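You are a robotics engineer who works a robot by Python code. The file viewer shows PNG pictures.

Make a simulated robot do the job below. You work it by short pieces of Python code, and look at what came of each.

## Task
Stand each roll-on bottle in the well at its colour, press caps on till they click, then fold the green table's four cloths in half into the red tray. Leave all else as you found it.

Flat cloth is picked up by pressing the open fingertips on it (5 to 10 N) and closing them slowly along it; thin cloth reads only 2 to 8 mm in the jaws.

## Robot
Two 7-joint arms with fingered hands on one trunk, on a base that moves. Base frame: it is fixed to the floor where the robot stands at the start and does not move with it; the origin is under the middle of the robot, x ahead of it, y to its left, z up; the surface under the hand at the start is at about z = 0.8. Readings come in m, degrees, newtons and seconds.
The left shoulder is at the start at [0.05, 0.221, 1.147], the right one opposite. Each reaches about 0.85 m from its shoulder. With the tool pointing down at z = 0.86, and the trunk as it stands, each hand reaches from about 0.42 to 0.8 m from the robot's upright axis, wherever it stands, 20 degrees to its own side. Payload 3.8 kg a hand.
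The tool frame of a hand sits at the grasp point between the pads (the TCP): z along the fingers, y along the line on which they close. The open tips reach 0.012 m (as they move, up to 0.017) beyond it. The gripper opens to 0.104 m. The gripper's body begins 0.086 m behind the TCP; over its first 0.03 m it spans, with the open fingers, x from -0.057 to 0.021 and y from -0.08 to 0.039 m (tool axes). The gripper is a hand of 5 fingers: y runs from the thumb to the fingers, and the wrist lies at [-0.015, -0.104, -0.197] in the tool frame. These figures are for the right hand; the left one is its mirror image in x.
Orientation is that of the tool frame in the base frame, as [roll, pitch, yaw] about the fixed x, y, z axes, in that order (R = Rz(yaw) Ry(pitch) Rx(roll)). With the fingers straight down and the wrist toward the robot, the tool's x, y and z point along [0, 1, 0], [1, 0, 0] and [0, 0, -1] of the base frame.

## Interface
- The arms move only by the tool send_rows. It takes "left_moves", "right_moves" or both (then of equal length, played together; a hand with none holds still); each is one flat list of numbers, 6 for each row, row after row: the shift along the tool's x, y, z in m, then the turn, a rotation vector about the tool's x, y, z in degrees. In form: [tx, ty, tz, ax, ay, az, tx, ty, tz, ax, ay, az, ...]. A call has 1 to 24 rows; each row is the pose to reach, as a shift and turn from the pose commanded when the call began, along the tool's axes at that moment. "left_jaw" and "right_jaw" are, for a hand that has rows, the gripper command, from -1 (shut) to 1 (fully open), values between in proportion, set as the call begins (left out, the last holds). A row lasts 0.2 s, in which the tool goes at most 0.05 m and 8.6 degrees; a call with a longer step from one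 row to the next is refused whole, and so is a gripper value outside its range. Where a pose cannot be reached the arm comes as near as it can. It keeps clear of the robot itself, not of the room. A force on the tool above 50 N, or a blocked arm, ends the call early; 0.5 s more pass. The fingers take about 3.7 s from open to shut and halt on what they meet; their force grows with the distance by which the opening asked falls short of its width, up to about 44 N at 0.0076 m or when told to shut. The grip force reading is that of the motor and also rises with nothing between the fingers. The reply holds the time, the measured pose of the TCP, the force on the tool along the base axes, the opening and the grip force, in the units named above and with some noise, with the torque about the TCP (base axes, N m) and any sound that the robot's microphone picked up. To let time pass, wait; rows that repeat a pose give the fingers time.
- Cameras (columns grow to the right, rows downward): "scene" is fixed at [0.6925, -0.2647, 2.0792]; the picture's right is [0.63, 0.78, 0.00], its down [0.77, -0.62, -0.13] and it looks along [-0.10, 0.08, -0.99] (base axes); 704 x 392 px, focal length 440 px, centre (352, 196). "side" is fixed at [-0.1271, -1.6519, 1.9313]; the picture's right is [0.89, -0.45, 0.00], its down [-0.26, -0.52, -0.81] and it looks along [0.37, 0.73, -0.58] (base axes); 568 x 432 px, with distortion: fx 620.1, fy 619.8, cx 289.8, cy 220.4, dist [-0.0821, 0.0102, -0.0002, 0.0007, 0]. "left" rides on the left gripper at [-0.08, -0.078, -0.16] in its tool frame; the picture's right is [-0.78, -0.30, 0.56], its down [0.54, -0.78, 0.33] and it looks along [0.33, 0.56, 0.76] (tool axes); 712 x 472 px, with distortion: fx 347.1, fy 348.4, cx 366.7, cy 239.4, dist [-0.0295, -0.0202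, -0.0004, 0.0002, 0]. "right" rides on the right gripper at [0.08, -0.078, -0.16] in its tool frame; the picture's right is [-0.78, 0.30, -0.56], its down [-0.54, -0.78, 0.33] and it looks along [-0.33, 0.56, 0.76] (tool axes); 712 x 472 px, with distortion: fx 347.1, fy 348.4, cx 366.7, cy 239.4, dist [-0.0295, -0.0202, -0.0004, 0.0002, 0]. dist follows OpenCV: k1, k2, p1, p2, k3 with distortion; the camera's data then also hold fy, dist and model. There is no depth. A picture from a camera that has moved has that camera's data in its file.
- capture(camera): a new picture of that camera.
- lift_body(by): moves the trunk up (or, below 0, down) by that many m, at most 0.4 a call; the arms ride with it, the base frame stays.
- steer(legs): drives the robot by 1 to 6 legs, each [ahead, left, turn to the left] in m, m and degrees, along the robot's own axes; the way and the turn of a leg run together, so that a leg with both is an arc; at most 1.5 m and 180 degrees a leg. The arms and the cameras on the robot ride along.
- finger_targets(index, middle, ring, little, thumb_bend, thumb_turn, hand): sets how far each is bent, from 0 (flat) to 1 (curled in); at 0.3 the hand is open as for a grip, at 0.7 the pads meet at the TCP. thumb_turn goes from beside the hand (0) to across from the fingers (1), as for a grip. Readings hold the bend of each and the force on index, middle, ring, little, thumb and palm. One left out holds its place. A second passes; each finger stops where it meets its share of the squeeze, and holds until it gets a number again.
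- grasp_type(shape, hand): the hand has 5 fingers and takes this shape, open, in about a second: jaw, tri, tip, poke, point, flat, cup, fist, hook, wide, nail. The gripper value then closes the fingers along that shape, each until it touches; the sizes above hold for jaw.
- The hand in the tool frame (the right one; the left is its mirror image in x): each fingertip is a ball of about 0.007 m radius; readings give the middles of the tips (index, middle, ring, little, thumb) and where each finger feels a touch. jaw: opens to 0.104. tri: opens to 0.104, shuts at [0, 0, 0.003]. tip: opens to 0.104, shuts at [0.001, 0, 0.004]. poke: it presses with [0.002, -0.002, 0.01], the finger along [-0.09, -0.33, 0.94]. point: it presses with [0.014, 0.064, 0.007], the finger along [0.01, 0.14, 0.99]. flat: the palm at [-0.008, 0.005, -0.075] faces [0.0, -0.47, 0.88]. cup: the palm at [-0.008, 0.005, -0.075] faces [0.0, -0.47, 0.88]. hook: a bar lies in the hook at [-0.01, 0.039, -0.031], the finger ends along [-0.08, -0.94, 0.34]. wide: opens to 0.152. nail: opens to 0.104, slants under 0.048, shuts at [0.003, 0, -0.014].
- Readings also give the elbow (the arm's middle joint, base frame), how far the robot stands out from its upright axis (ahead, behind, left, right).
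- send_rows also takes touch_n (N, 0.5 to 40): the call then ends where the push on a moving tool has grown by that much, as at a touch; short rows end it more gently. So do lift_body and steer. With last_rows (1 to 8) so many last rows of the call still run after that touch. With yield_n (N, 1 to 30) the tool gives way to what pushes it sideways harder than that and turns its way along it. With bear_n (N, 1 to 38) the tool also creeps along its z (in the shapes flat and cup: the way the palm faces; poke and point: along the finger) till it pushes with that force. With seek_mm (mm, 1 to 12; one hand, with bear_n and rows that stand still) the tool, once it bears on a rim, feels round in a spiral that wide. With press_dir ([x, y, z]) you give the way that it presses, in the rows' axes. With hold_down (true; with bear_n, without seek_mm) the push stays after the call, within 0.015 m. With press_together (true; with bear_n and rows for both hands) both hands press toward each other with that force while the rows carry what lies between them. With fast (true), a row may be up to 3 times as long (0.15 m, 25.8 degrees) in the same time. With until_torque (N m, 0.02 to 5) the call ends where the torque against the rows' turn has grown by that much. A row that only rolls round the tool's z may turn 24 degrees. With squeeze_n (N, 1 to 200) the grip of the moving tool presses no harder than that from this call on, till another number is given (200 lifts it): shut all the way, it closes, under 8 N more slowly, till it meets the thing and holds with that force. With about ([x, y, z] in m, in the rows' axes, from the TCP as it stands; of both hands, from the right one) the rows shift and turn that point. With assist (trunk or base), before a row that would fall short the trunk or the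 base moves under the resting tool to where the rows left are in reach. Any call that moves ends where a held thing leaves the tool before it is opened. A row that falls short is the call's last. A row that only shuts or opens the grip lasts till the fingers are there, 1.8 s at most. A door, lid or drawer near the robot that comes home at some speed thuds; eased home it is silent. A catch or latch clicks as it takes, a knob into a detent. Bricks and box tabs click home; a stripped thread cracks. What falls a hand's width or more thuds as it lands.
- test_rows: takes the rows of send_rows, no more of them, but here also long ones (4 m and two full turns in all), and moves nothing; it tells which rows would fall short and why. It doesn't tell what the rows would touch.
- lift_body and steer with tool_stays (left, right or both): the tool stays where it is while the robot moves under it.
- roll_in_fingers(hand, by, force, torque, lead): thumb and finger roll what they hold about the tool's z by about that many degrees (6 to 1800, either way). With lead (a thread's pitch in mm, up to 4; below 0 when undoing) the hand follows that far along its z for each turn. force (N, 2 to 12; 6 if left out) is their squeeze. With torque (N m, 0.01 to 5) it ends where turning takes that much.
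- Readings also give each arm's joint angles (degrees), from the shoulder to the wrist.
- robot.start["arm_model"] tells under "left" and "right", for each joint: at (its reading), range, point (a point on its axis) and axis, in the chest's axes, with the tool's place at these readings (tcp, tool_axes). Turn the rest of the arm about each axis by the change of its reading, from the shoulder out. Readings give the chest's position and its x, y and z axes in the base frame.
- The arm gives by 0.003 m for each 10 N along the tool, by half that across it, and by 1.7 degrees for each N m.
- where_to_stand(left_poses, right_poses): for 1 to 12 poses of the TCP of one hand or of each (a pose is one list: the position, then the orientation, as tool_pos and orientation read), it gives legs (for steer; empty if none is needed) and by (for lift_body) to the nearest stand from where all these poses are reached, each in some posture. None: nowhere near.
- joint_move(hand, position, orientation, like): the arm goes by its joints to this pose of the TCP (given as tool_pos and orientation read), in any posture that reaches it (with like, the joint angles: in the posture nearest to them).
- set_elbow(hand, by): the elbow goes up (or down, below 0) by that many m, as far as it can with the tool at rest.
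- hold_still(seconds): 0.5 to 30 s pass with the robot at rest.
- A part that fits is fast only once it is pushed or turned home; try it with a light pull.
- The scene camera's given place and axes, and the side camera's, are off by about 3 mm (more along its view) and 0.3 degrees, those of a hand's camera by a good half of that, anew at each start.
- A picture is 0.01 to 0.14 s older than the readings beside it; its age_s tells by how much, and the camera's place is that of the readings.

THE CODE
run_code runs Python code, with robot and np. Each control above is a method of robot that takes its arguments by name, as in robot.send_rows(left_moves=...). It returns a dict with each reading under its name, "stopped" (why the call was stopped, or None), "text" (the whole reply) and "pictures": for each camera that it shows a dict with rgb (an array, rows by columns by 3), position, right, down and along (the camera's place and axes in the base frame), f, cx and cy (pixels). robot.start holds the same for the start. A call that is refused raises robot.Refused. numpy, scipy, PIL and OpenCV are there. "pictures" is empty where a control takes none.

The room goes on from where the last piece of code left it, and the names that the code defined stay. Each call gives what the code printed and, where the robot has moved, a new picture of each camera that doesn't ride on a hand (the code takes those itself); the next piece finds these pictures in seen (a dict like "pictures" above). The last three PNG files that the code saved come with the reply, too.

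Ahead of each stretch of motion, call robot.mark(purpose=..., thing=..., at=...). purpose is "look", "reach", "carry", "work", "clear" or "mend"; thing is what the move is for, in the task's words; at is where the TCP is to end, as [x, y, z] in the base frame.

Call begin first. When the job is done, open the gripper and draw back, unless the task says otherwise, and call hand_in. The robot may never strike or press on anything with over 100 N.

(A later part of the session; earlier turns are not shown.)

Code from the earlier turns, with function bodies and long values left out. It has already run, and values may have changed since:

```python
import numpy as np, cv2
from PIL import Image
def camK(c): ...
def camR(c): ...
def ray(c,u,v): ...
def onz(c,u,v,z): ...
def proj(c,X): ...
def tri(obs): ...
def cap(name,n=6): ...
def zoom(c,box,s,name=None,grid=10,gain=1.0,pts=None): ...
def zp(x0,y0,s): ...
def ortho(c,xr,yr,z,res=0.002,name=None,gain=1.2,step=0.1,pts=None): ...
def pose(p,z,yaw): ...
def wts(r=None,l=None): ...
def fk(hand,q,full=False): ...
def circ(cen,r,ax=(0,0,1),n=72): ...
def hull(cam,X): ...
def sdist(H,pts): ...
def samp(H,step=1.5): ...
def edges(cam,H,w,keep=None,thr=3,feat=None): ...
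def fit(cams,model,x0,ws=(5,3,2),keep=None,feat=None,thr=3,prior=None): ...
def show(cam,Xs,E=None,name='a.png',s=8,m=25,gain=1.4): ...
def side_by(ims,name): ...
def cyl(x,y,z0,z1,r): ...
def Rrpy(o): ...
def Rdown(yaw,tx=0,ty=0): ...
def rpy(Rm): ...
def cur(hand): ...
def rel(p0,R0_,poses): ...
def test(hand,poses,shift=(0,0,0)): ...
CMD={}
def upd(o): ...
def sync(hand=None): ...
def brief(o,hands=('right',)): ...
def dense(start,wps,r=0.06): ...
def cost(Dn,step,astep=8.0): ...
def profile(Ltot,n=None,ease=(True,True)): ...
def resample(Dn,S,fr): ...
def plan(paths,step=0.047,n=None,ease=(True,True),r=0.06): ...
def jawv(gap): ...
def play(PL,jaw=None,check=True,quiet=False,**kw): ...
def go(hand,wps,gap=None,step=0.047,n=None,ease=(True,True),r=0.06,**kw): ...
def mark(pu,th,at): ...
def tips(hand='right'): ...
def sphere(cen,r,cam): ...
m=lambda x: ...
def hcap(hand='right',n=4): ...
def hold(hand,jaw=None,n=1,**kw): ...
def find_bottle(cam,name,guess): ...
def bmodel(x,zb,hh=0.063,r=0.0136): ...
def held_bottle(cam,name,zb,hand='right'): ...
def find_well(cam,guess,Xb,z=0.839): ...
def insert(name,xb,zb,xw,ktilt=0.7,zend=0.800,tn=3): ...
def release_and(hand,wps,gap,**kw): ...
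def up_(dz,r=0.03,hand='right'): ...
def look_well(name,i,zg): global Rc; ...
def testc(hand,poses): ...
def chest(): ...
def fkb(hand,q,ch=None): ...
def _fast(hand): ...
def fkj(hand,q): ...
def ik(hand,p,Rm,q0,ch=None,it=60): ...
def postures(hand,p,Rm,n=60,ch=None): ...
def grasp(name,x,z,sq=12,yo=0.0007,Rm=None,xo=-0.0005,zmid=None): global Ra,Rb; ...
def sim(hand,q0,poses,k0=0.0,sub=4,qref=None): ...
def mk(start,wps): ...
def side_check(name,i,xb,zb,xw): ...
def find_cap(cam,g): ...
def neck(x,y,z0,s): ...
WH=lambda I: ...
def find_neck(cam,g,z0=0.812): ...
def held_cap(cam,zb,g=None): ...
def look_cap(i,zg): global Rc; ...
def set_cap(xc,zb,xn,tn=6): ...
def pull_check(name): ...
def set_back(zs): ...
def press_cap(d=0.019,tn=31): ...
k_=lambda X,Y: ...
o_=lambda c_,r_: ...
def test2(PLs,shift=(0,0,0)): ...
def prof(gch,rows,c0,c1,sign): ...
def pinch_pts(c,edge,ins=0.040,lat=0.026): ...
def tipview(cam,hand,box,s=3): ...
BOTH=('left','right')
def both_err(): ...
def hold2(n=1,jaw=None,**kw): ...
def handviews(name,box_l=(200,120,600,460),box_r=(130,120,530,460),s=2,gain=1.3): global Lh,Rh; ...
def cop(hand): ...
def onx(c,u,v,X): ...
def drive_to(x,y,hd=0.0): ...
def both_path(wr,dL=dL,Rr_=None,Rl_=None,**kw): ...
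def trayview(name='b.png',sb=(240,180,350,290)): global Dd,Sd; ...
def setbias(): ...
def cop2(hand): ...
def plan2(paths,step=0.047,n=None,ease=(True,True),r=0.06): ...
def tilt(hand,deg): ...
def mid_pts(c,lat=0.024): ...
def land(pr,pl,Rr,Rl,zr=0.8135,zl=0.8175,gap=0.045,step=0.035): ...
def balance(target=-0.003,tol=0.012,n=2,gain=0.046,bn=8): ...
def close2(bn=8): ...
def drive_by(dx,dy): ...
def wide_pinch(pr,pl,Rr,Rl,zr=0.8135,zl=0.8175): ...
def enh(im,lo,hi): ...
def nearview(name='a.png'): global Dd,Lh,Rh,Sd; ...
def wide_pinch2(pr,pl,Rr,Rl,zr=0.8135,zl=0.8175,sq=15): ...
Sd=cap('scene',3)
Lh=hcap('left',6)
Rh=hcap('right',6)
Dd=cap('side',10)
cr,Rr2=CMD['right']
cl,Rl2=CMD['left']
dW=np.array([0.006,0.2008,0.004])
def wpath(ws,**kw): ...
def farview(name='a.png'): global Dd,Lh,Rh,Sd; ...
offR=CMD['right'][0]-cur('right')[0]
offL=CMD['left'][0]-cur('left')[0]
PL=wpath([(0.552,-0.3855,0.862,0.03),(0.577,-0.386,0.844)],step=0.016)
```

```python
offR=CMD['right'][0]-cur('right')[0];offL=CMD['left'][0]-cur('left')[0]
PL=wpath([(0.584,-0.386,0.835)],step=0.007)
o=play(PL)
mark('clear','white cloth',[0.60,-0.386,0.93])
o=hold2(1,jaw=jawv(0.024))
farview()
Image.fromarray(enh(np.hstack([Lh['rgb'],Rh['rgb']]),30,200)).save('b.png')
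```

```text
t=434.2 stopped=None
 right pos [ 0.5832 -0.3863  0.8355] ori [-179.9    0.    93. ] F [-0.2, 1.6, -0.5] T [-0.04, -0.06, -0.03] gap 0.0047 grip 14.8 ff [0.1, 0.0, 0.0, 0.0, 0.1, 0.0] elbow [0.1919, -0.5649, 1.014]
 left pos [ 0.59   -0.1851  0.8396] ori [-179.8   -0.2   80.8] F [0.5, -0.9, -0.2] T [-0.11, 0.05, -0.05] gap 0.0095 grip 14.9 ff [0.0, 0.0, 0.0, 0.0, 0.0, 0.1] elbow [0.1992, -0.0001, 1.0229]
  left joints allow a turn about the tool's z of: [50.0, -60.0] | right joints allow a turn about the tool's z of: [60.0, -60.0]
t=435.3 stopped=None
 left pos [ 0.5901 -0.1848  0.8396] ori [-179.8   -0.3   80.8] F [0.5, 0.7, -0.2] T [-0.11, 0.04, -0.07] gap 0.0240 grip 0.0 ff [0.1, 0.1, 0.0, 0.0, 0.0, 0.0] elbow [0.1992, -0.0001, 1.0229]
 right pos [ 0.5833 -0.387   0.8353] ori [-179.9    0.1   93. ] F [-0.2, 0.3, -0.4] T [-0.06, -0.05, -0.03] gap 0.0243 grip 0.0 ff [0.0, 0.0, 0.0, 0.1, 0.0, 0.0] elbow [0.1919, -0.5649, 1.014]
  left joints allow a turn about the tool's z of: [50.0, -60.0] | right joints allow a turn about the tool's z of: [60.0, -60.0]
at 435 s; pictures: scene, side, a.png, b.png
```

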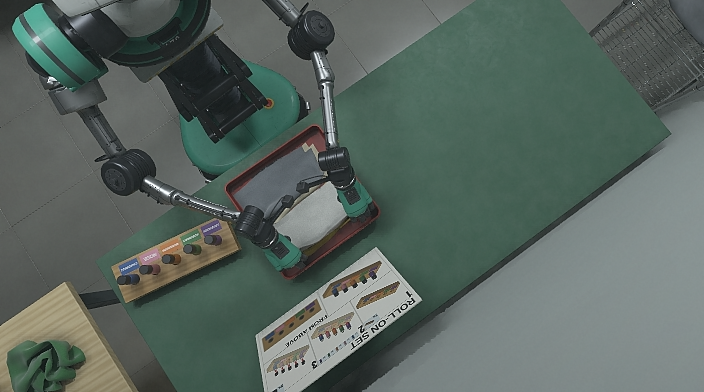

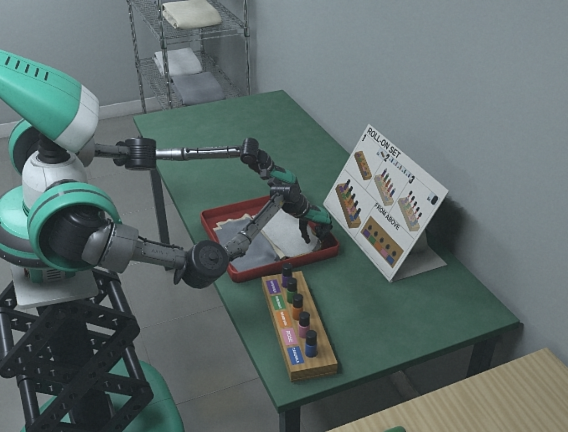

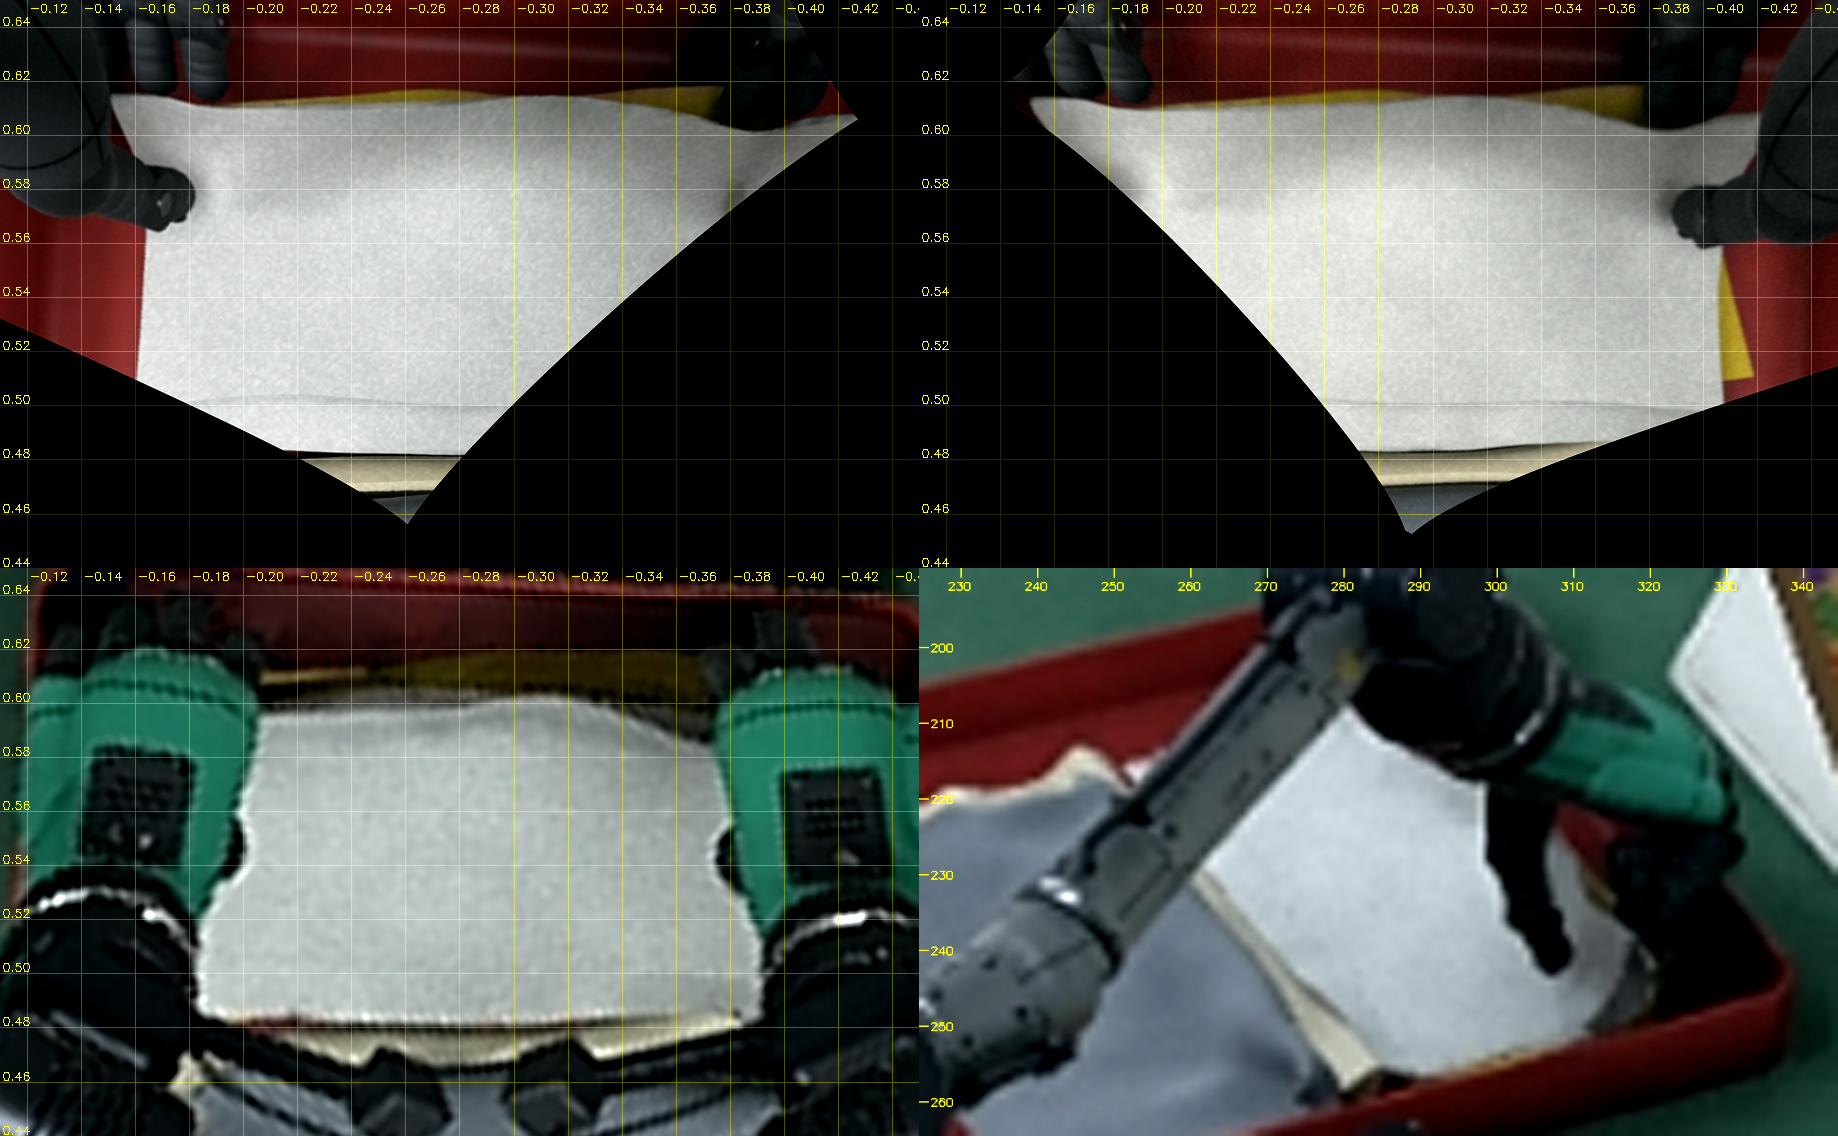

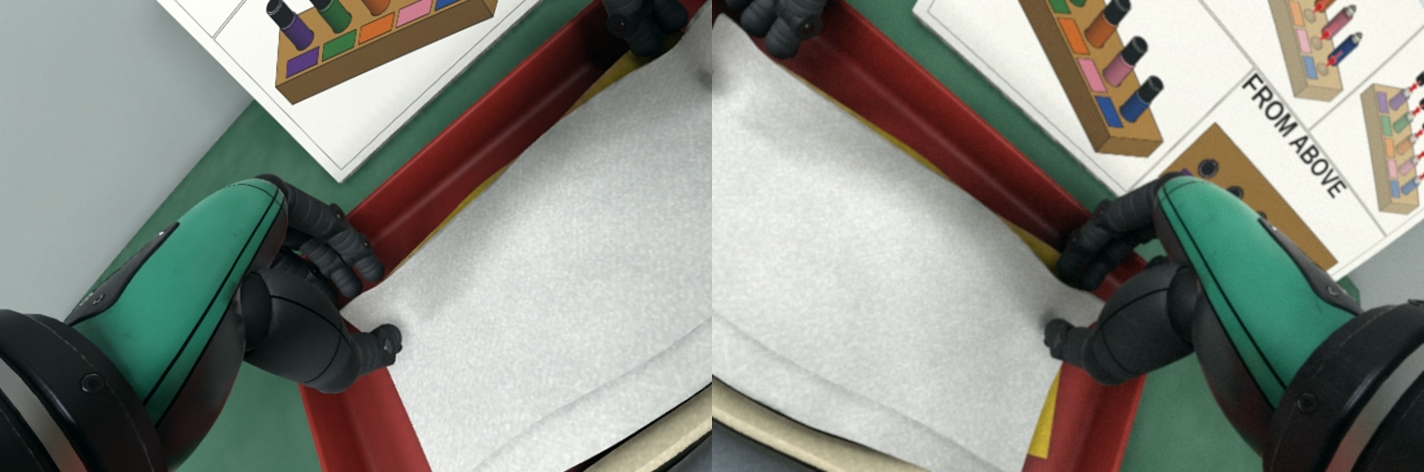

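```python
offR=CMD['right'][0]-cur('right')[0];offL=CMD['left'][0]-cur('left')[0]
mark('clear','white cloth',[0.575,-0.386,0.935])
PL=wpath([(0.597,-0.386,0.852,0.012),(0.597,-0.386,0.885,0.02),(0.575,-0.386,0.935)],step=0.02)
o=play(PL,{h_:jawv(0.04) for h_ in BOTH})
farview()
Image.fromarray(enh(np.hstack([Lh['rgb'],Rh['rgb']]),30,200)).save('b.png')
```

```text
t=437.1 stopped=None
 right pos [ 0.5747 -0.3854  0.9354] ori [180.   0.  93.] F [-0.2, 0.4, -0.3] T [-0.05, -0.06, -0.02] gap 0.0395 grip 0.0 ff [0.0, 0.0, 0.0, 0.0, 0.1, 0.1] elbow [0.2042, -0.5778, 1.0479]
 left pos [ 0.5808 -0.1862  0.9391] ori [-179.8   -0.3   80.8] F [0.6, 0.3, -0.1] T [-0.07, 0.08, -0.05] gap 0.0390 grip 0.1 ff [0.0, 0.1, 0.0, 0.0, 0.0, 0.0] elbow [0.2099, 0.0151, 1.057]
  left joints allow a turn about the tool's z of: [60.0, -70.0] | right joints allow a turn about the tool's z of: [70.0, -70.0]
at 437 s; pictures: scene, side, a.png, b.png
```

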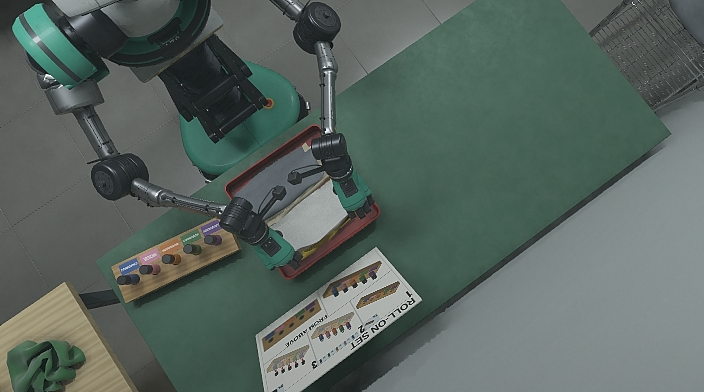

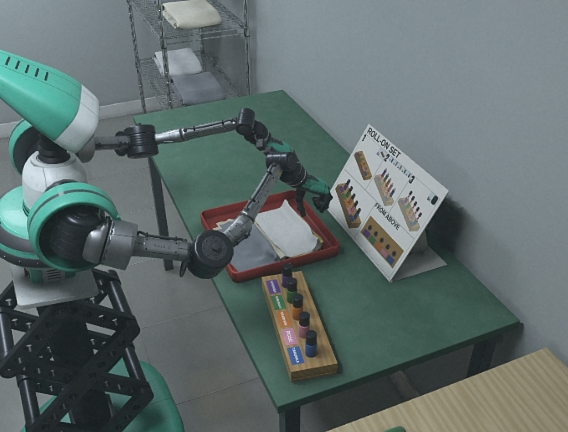

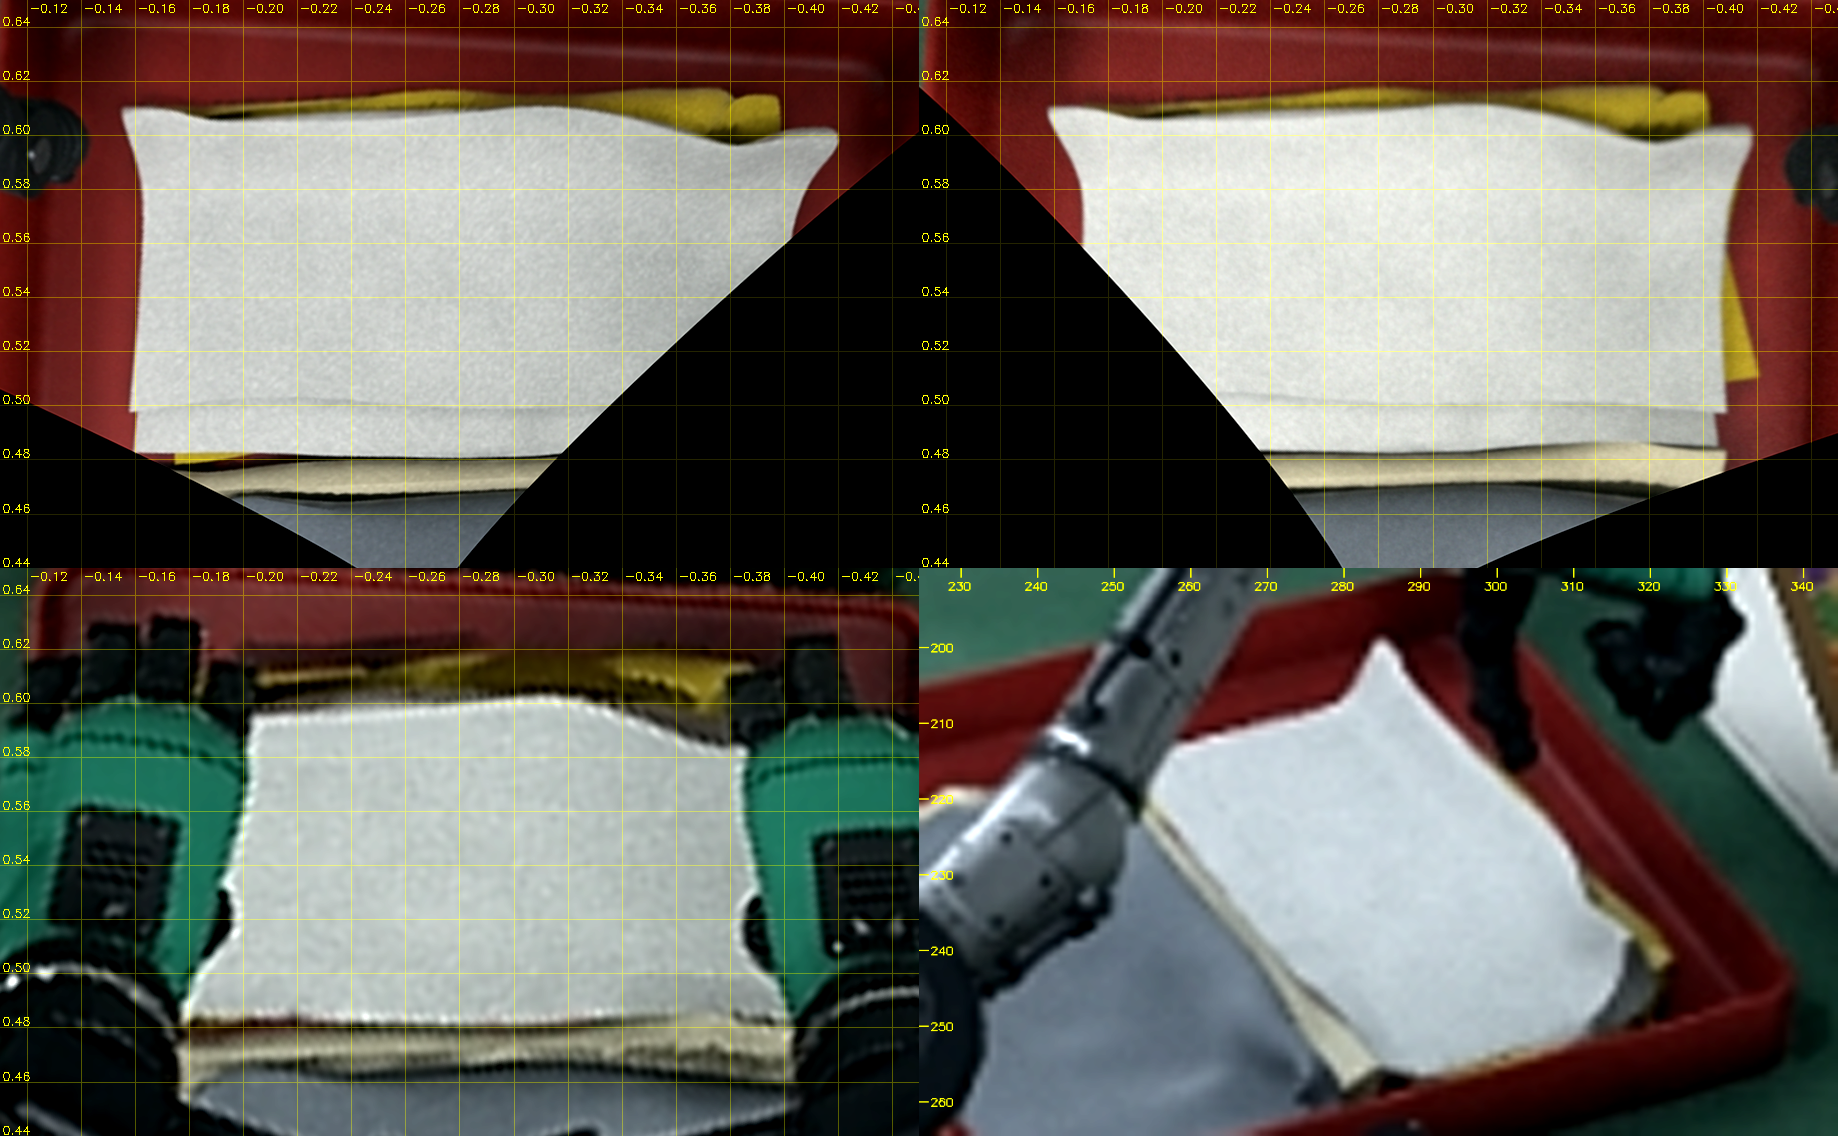

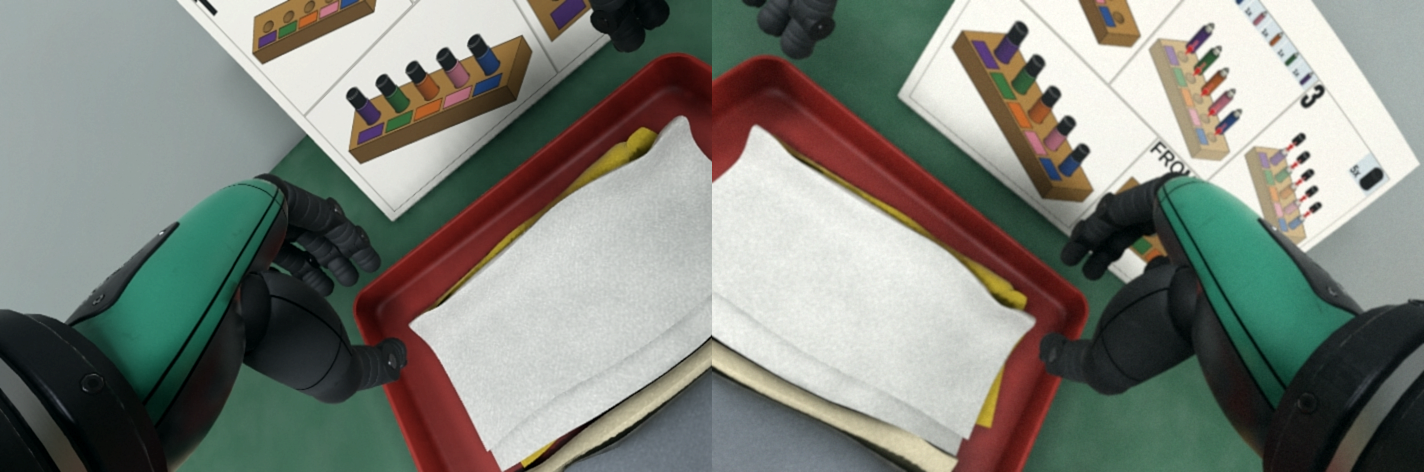

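```python
Lh=hcap('left',4);Rh=hcap('right',4);Dd=cap('side',10);Sd=cap('scene',6)
pL,e=tri([(Lh,410,325),(Rh,40,125),(Dd,285,199)]);print('left peak',pL,e)
pR,e=tri([(Lh,683,115),(Rh,323,320),(Dd,317,238)]);print('right peak',pR,e)
a=enh(zoom(Dd,(270,190,335,265),13,gain=1.0,grid=5),40,200)
ys=[-0.2,-0.25,-0.3,-0.35]
side_by([a,enh(zoom(Rh,(230,240,360,380),7,gain=1.0,grid=20),40,220)],'a.png')
for z in (0.81,0.82,0.83,0.84,0.85): print(z,np.round(proj(Dd,[[0.595,-0.41,z],[0.603,-0.29,z],[0.6,-0.165,z]]),1).tolist())
```

```text
left peak [ 0.6    -0.1664  0.8363] [2.7, 3.5, 2.1]
right peak [ 0.5884 -0.4035  0.846 ] [0.7, 0.9, 0.3]
0.81 [[319.8, 248.4], [303.2, 226.2], [284.4, 206.1]]
0.82 [[319.9, 245.7], [303.3, 223.5], [284.4, 203.5]]
0.83 [[320.0, 243.0], [303.3, 220.9], [284.3, 200.9]]
0.84 [[320.1, 240.2], [303.3, 218.2], [284.3, 198.3]]
0.85 [[320.2, 237.5], [303.4, 215.5], [284.3, 195.7]]
at 437 s; pictures: a.png
```

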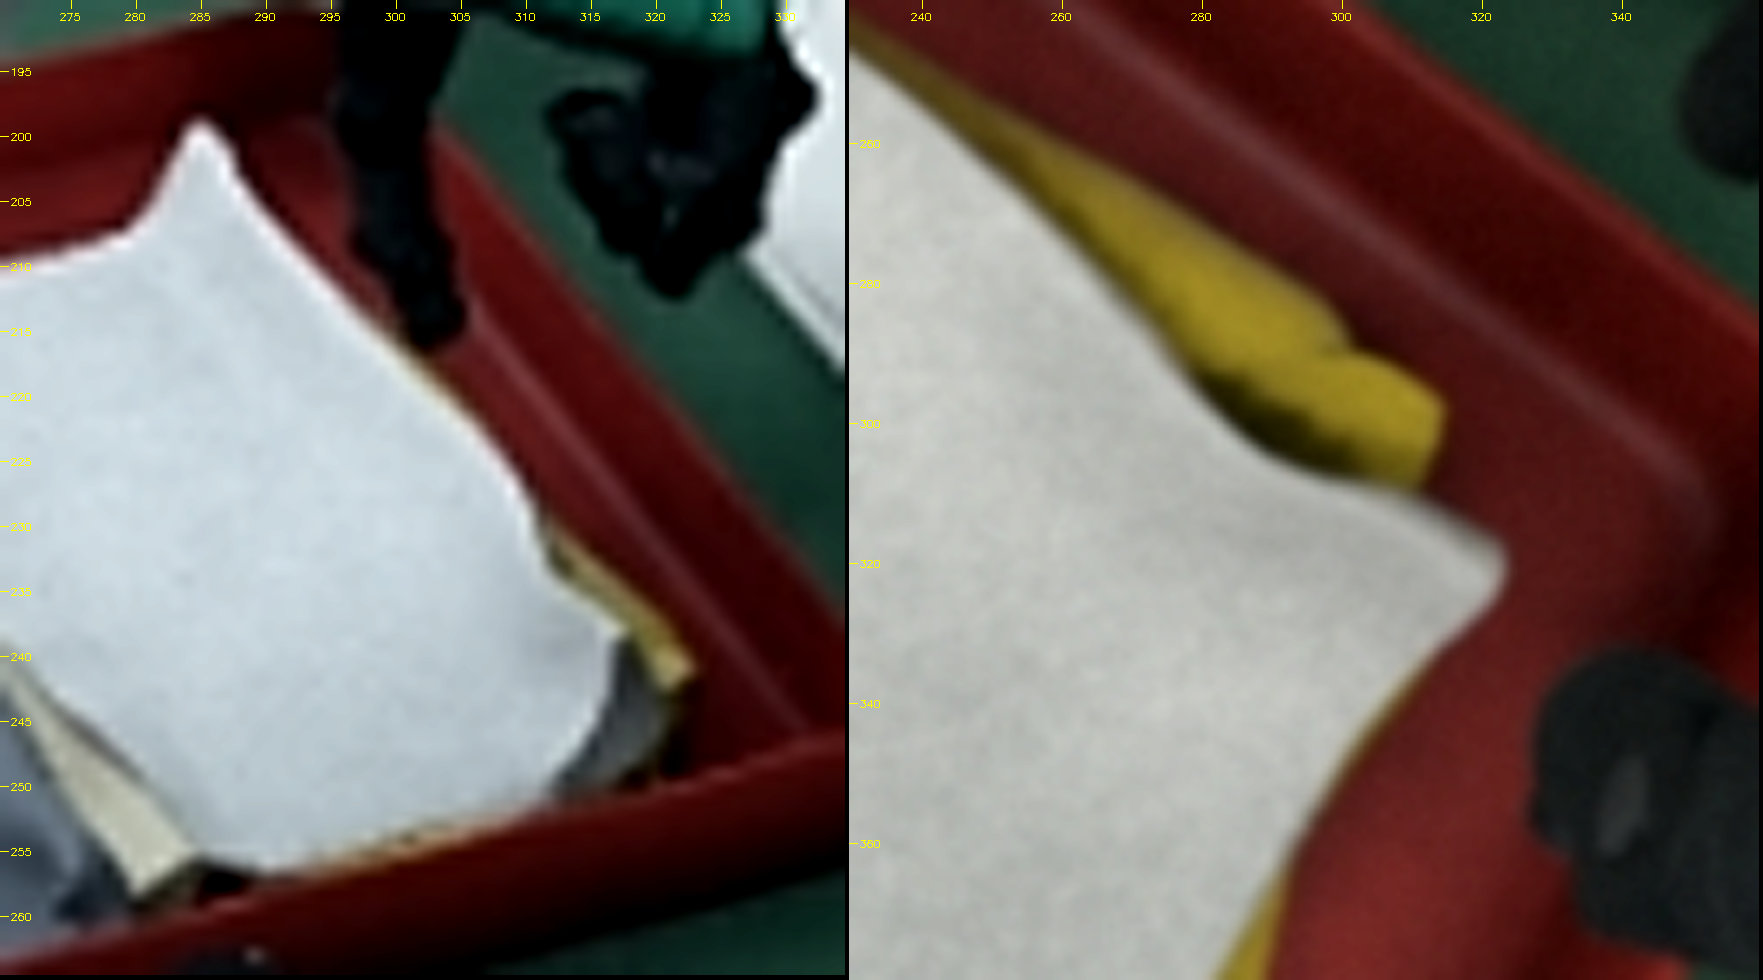

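```python
offR=CMD['right'][0]-cur('right')[0];offL=CMD['left'][0]-cur('left')[0]
print(np.round(tips('right'),4),np.round(tips('left'),4))
mark('work','white cloth: smooth the fold flat',[0.568,-0.388,0.826])
PL=plan2({'right':[(np.array([0.548,-0.388,0.864])+offR,Rr2,0.015),(np.array([0.569,-0.388,0.837])+offR,Rr2)],
          'left':[(np.array([0.560,-0.182,0.858])+offL,Rl2,0.015),(np.array([0.579,-0.182,0.835])+offL,Rl2)]},step=0.02)
o=play(PL)
if o is not None and not o['stopped']:
    o=hold2(5,bear_n=3)
farview()
Image.fromarray(enh(np.hstack([Lh['rgb'],Rh['rgb']]),30,200)).save('b.png')
```

```text
[[ 0.6016 -0.375   0.9316]
 [ 0.602  -0.3923  0.9313]
 [ 0.5691 -0.4099  0.9902]
 [ 0.5691 -0.4212  0.9976]
 [ 0.5465 -0.3865  0.9321]] [[ 0.6065 -0.1974  0.9354]
 [ 0.6101 -0.1796  0.9354]
 [ 0.6123 -0.1636  0.9393]
 [ 0.6176 -0.1487  0.9513]
 [ 0.553  -0.1822  0.9362]]
t=439.1 stopped=None
 right pos [ 0.5696 -0.3879  0.8366] ori [-179.8    0.1   93. ] F [0.0, 0.3, -0.5] T [-0.05, -0.04, -0.02] gap 0.0395 grip 0.1 ff [0.0, 0.0, 0.0, 0.0, 0.0, 0.0] elbow [0.186, -0.5789, 1.0109]
 left pos [ 0.5787 -0.181   0.8347] ori [-179.8   -0.3   80.8] F [0.9, 0.6, 0.0] T [-0.1, 0.11, -0.07] gap 0.0390 grip 0.0 ff [0.0, 0.0, 0.1, 0.1, 0.1, 0.1] elbow [0.1939, 0.0141, 1.0181]
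  left joints allow a turn about the tool's z of: [50.0, -70.0] | right joints allow a turn about the tool's z of: [70.0, -60.0]
t=440.4 stopped=None
 left pos [ 0.5793 -0.1814  0.8281] ori [-179.8   -0.3   80.8] F [0.8, 0.4, -0.4] T [-0.08, 0.08, -0.06] gap 0.0390 grip 0.0 ff [0.0, 0.1, 0.1, 0.1, 0.1, 0.1] elbow [0.193, 0.0121, 1.016]
 right pos [ 0.5693 -0.3881  0.8299] ori [-179.9    0.1   93. ] F [0.1, 0.3, -0.1] T [-0.05, -0.03, -0.01] gap 0.0395 grip 0.0 ff [0.0, 0.0, 0.1, 0.0, 0.1, 0.1] elbow [0.1851, -0.5789, 1.0081]
  left joints allow a turn about the tool's z of: [50.0, -60.0] | right joints allow a turn about the tool's z of: [60.0, -60.0]
at 440 s; pictures: scene, side, a.png, b.png
```

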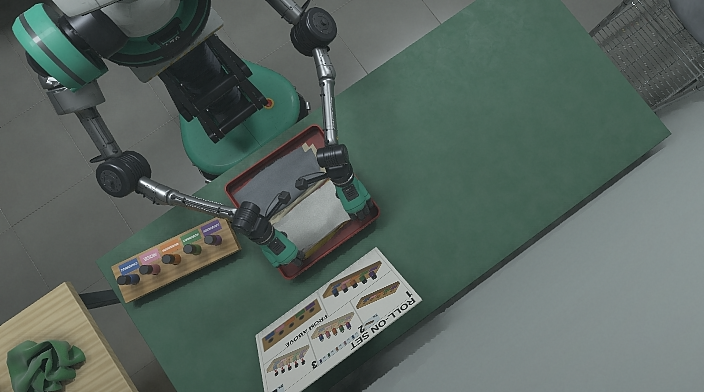

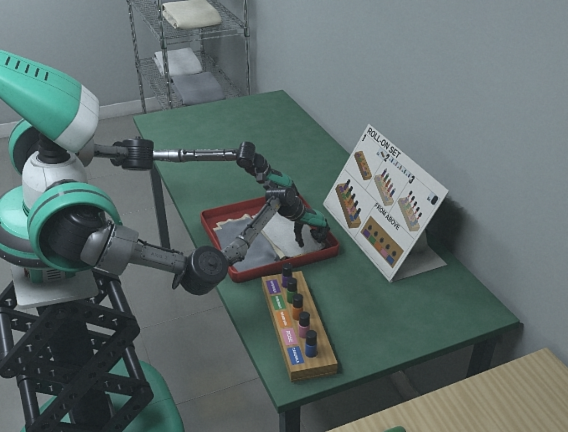

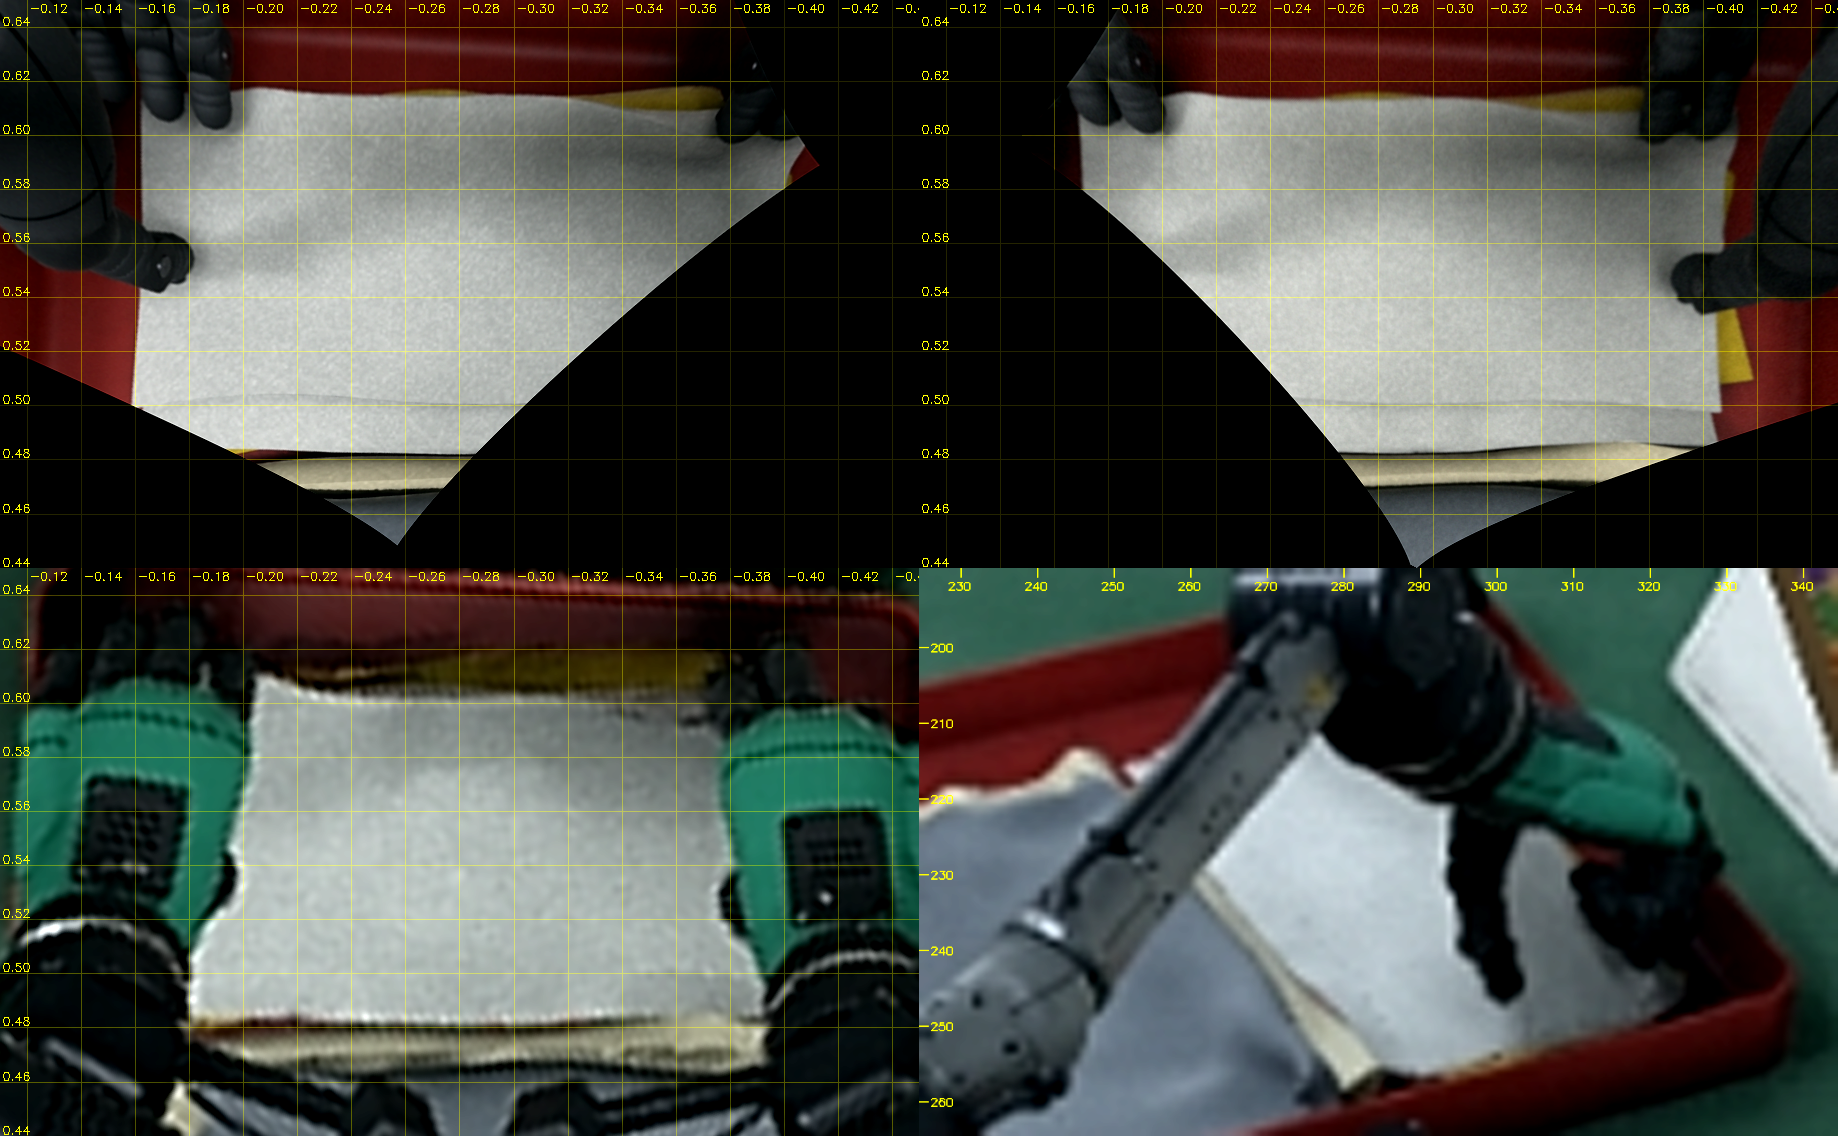

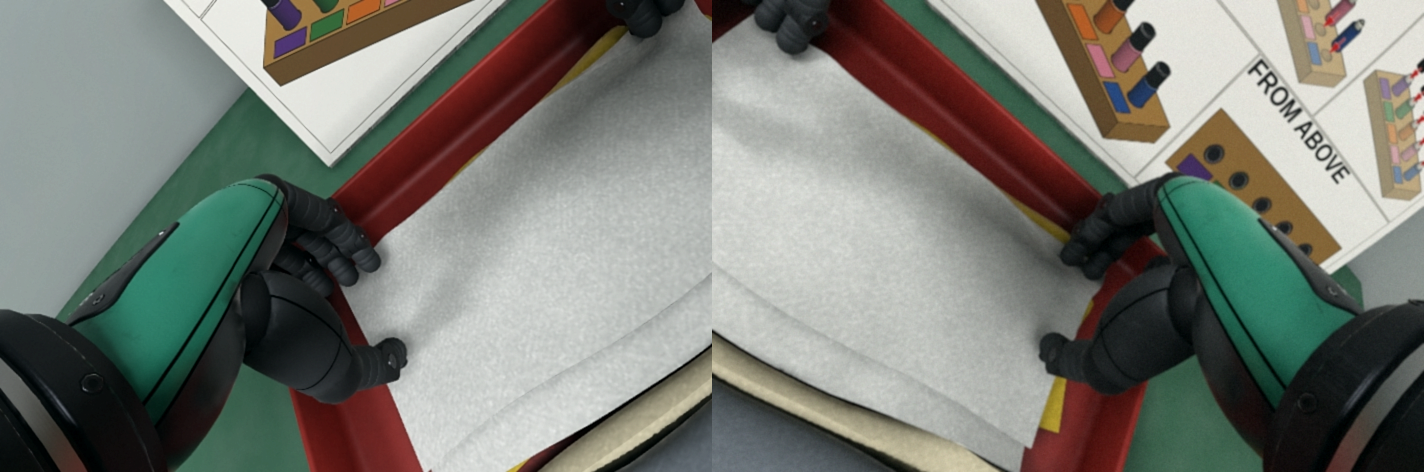

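```python
sync()
PL=plan2({'right':[(CMD['right'][0]+np.array([0.004,0,-0.012]),CMD['right'][1])],'left':[(CMD['left'][0]+np.array([0.001,0,-0.0085]),CMD['left'][1])]},step=0.004,ease=(False,False))
o=play(PL,touch_n=3)
sync()
mark('clear','white cloth',[0.56,-0.388,0.93])
PL=plan2({h_:[(CMD[h_][0]+np.array([0.004,0,0.04]),CMD[h_][1],0.02),(CMD[h_][0]+np.array([-0.015,0,0.11]),CMD[h_][1])] for h_ in BOTH},step=0.025)
o=play(PL)
farview()
Image.fromarray(enh(np.hstack([Lh['rgb'],Rh['rgb']]),30,200)).save('b.png')
```

```text
t=441.8 stopped=None
 right pos [ 0.573  -0.3881  0.8185] ori [180.   0.  93.] F [-0.2, 0.5, 1.2] T [-0.06, -0.1, -0.02] gap 0.0398 grip 0.1 ff [0.0, 0.0, 0.0, 0.0, 0.0, 0.1] elbow [0.1849, -0.5739, 1.0062]
 left pos [ 0.5795 -0.1812  0.8207] ori [-179.8   -0.3   80.8] F [0.6, 0.3, 0.9] T [-0.08, 0.09, -0.06] gap 0.0390 grip 0.1 ff [0.0, 0.1, 0.1, 0.0, 0.1, 0.0] elbow [0.1919, 0.011, 1.014]
  left joints allow a turn about the tool's z of: [50.0, -60.0] | right joints allow a turn about the tool's z of: [60.0, -60.0]
t=443.6 stopped=None
 left pos [ 0.565  -0.1809  0.9296] ori [-179.8   -0.3   80.9] F [0.7, 0.7, -0.2] T [-0.1, 0.09, -0.07] gap 0.0395 grip 0.0 ff [0.0, 0.0, 0.0, 0.0, 0.0, 0.1] elbow [0.2009, 0.0289, 1.0438]
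 right pos [ 0.5592 -0.3882  0.9283] ori [-179.9    0.1   93. ] F [-0.2, 0.4, -0.5] T [-0.06, -0.06, -0.03] gap 0.0398 grip 0.0 ff [0.0, 0.0, 0.0, 0.0, 0.0, 0.0] elbow [0.195, -0.5889, 1.036]
  left joints allow a turn about the tool's z of: [70.0, -80.0] | right joints allow a turn about the tool's z of: [80.0, -70.0]
at 444 s; pictures: scene, side, a.png, b.png
```

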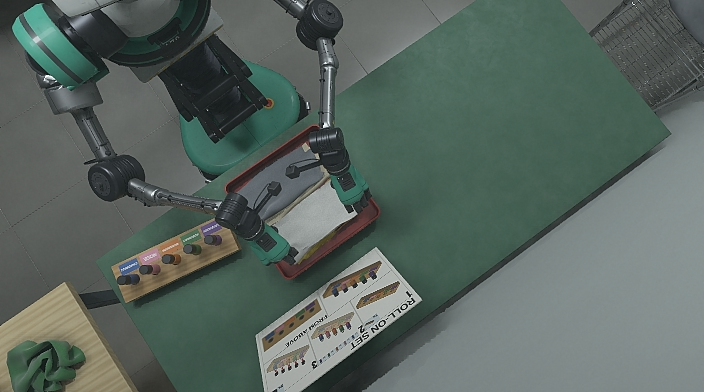

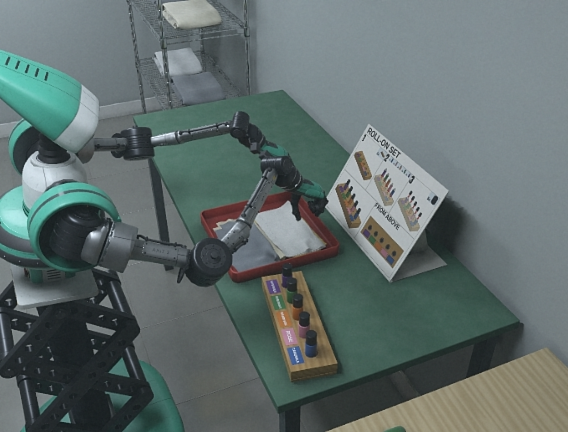

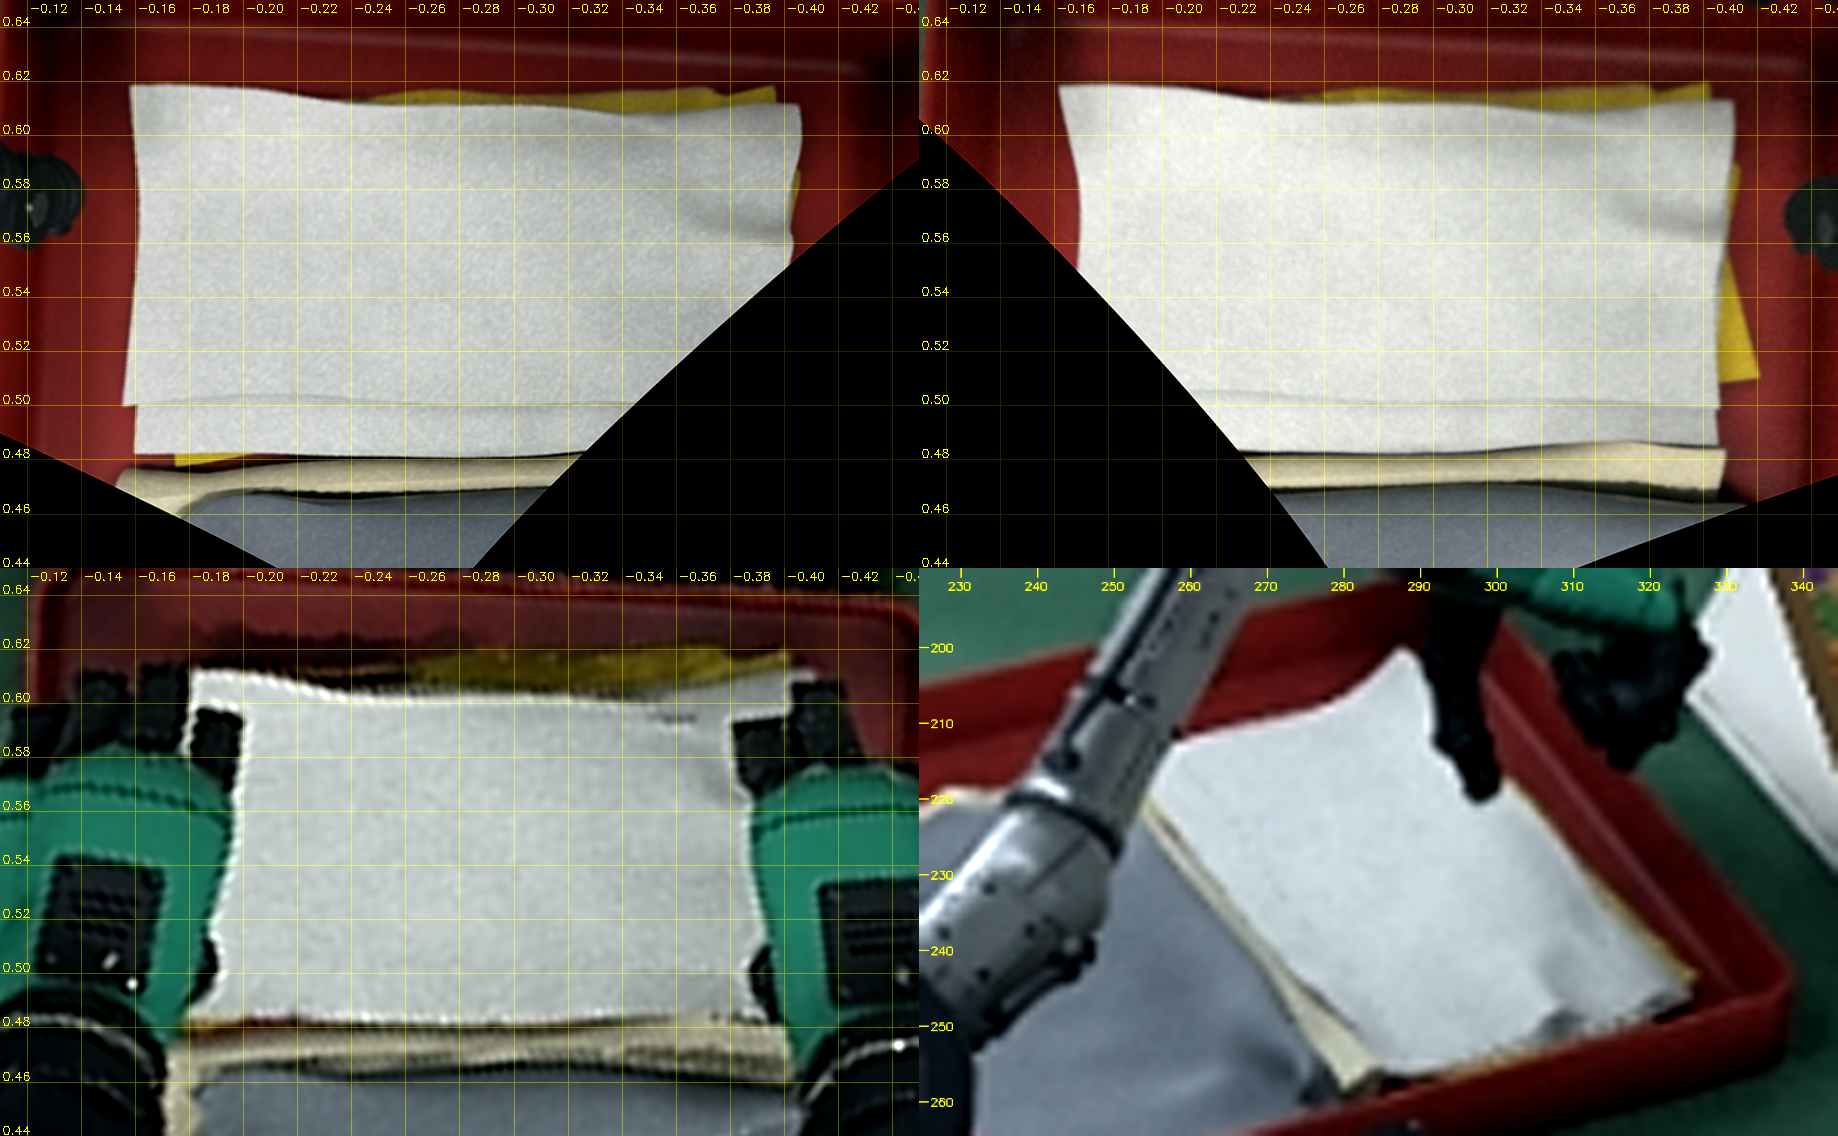

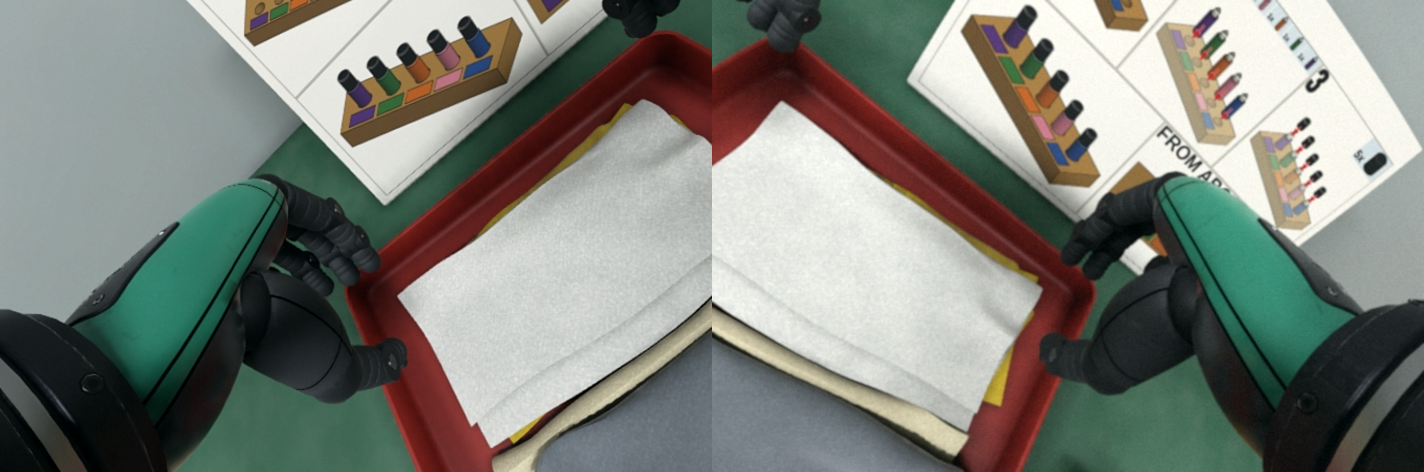

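```python
sync()
mark('clear','folded cloths in the red tray',[0.36,-0.43,1.04])
PL=plan2({'right':[(np.array([0.36,-0.43,1.04]),CMD['right'][1])],'left':[(np.array([0.365,-0.13,1.04]),CMD['left'][1])]},step=0.03)
o=play(PL,{h_:1.0 for h_ in BOTH})
Sd=cap('scene',6);Dd=cap('side',6);Lh=hcap('left',3);Rh=hcap('right',3)
xr=(0.31,0.66);yr=(-0.46,-0.10)
side_by([enh(ortho(c_,xr,yr,z_,0.00058,None,step=0.05,gain=1.0),30,200) for c_,z_ in ((Lh,0.818),(Rh,0.814),(Sd,0.814))],'a.png')
side_by([zoom(Dd,(190,175,360,390),4,gain=1.3,grid=0),zoom(Sd,(90,190,260,320),6,gain=1.3,grid=0)],'b.png')
Image.fromarray(enh(np.hstack([Lh['rgb'],Rh['rgb']]),20,200)).save('c.png')
```

```text
t=446.1 stopped=None
 right pos [ 0.3591 -0.4303  1.0391] ori [-179.8    0.    92.9] F [-0.1, 0.3, -0.4] T [-0.05, -0.03, -0.03] gap 0.0973 grip 0.1 ff [0.0, 0.1, 0.0, 0.1, 0.1, 0.0] elbow [0.1349, -0.697, 1.055]
 left pos [ 0.3648 -0.1304  1.0396] ori [179.9  -0.3  80.9] F [0.8, 0.7, -0.3] T [-0.12, 0.11, -0.08] gap 0.0950 grip 0.0 ff [0.1, 0.0, 0.1, 0.0, 0.0, 0.0] elbow [0.1331, 0.144, 1.0589]
  left joints allow a turn about the tool's z of: [200.0, -140.0] | right joints allow a turn about the tool's z of: [140.0, -210.0]
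at 448 s; pictures: scene, side, a.png, b.png, c.png
```

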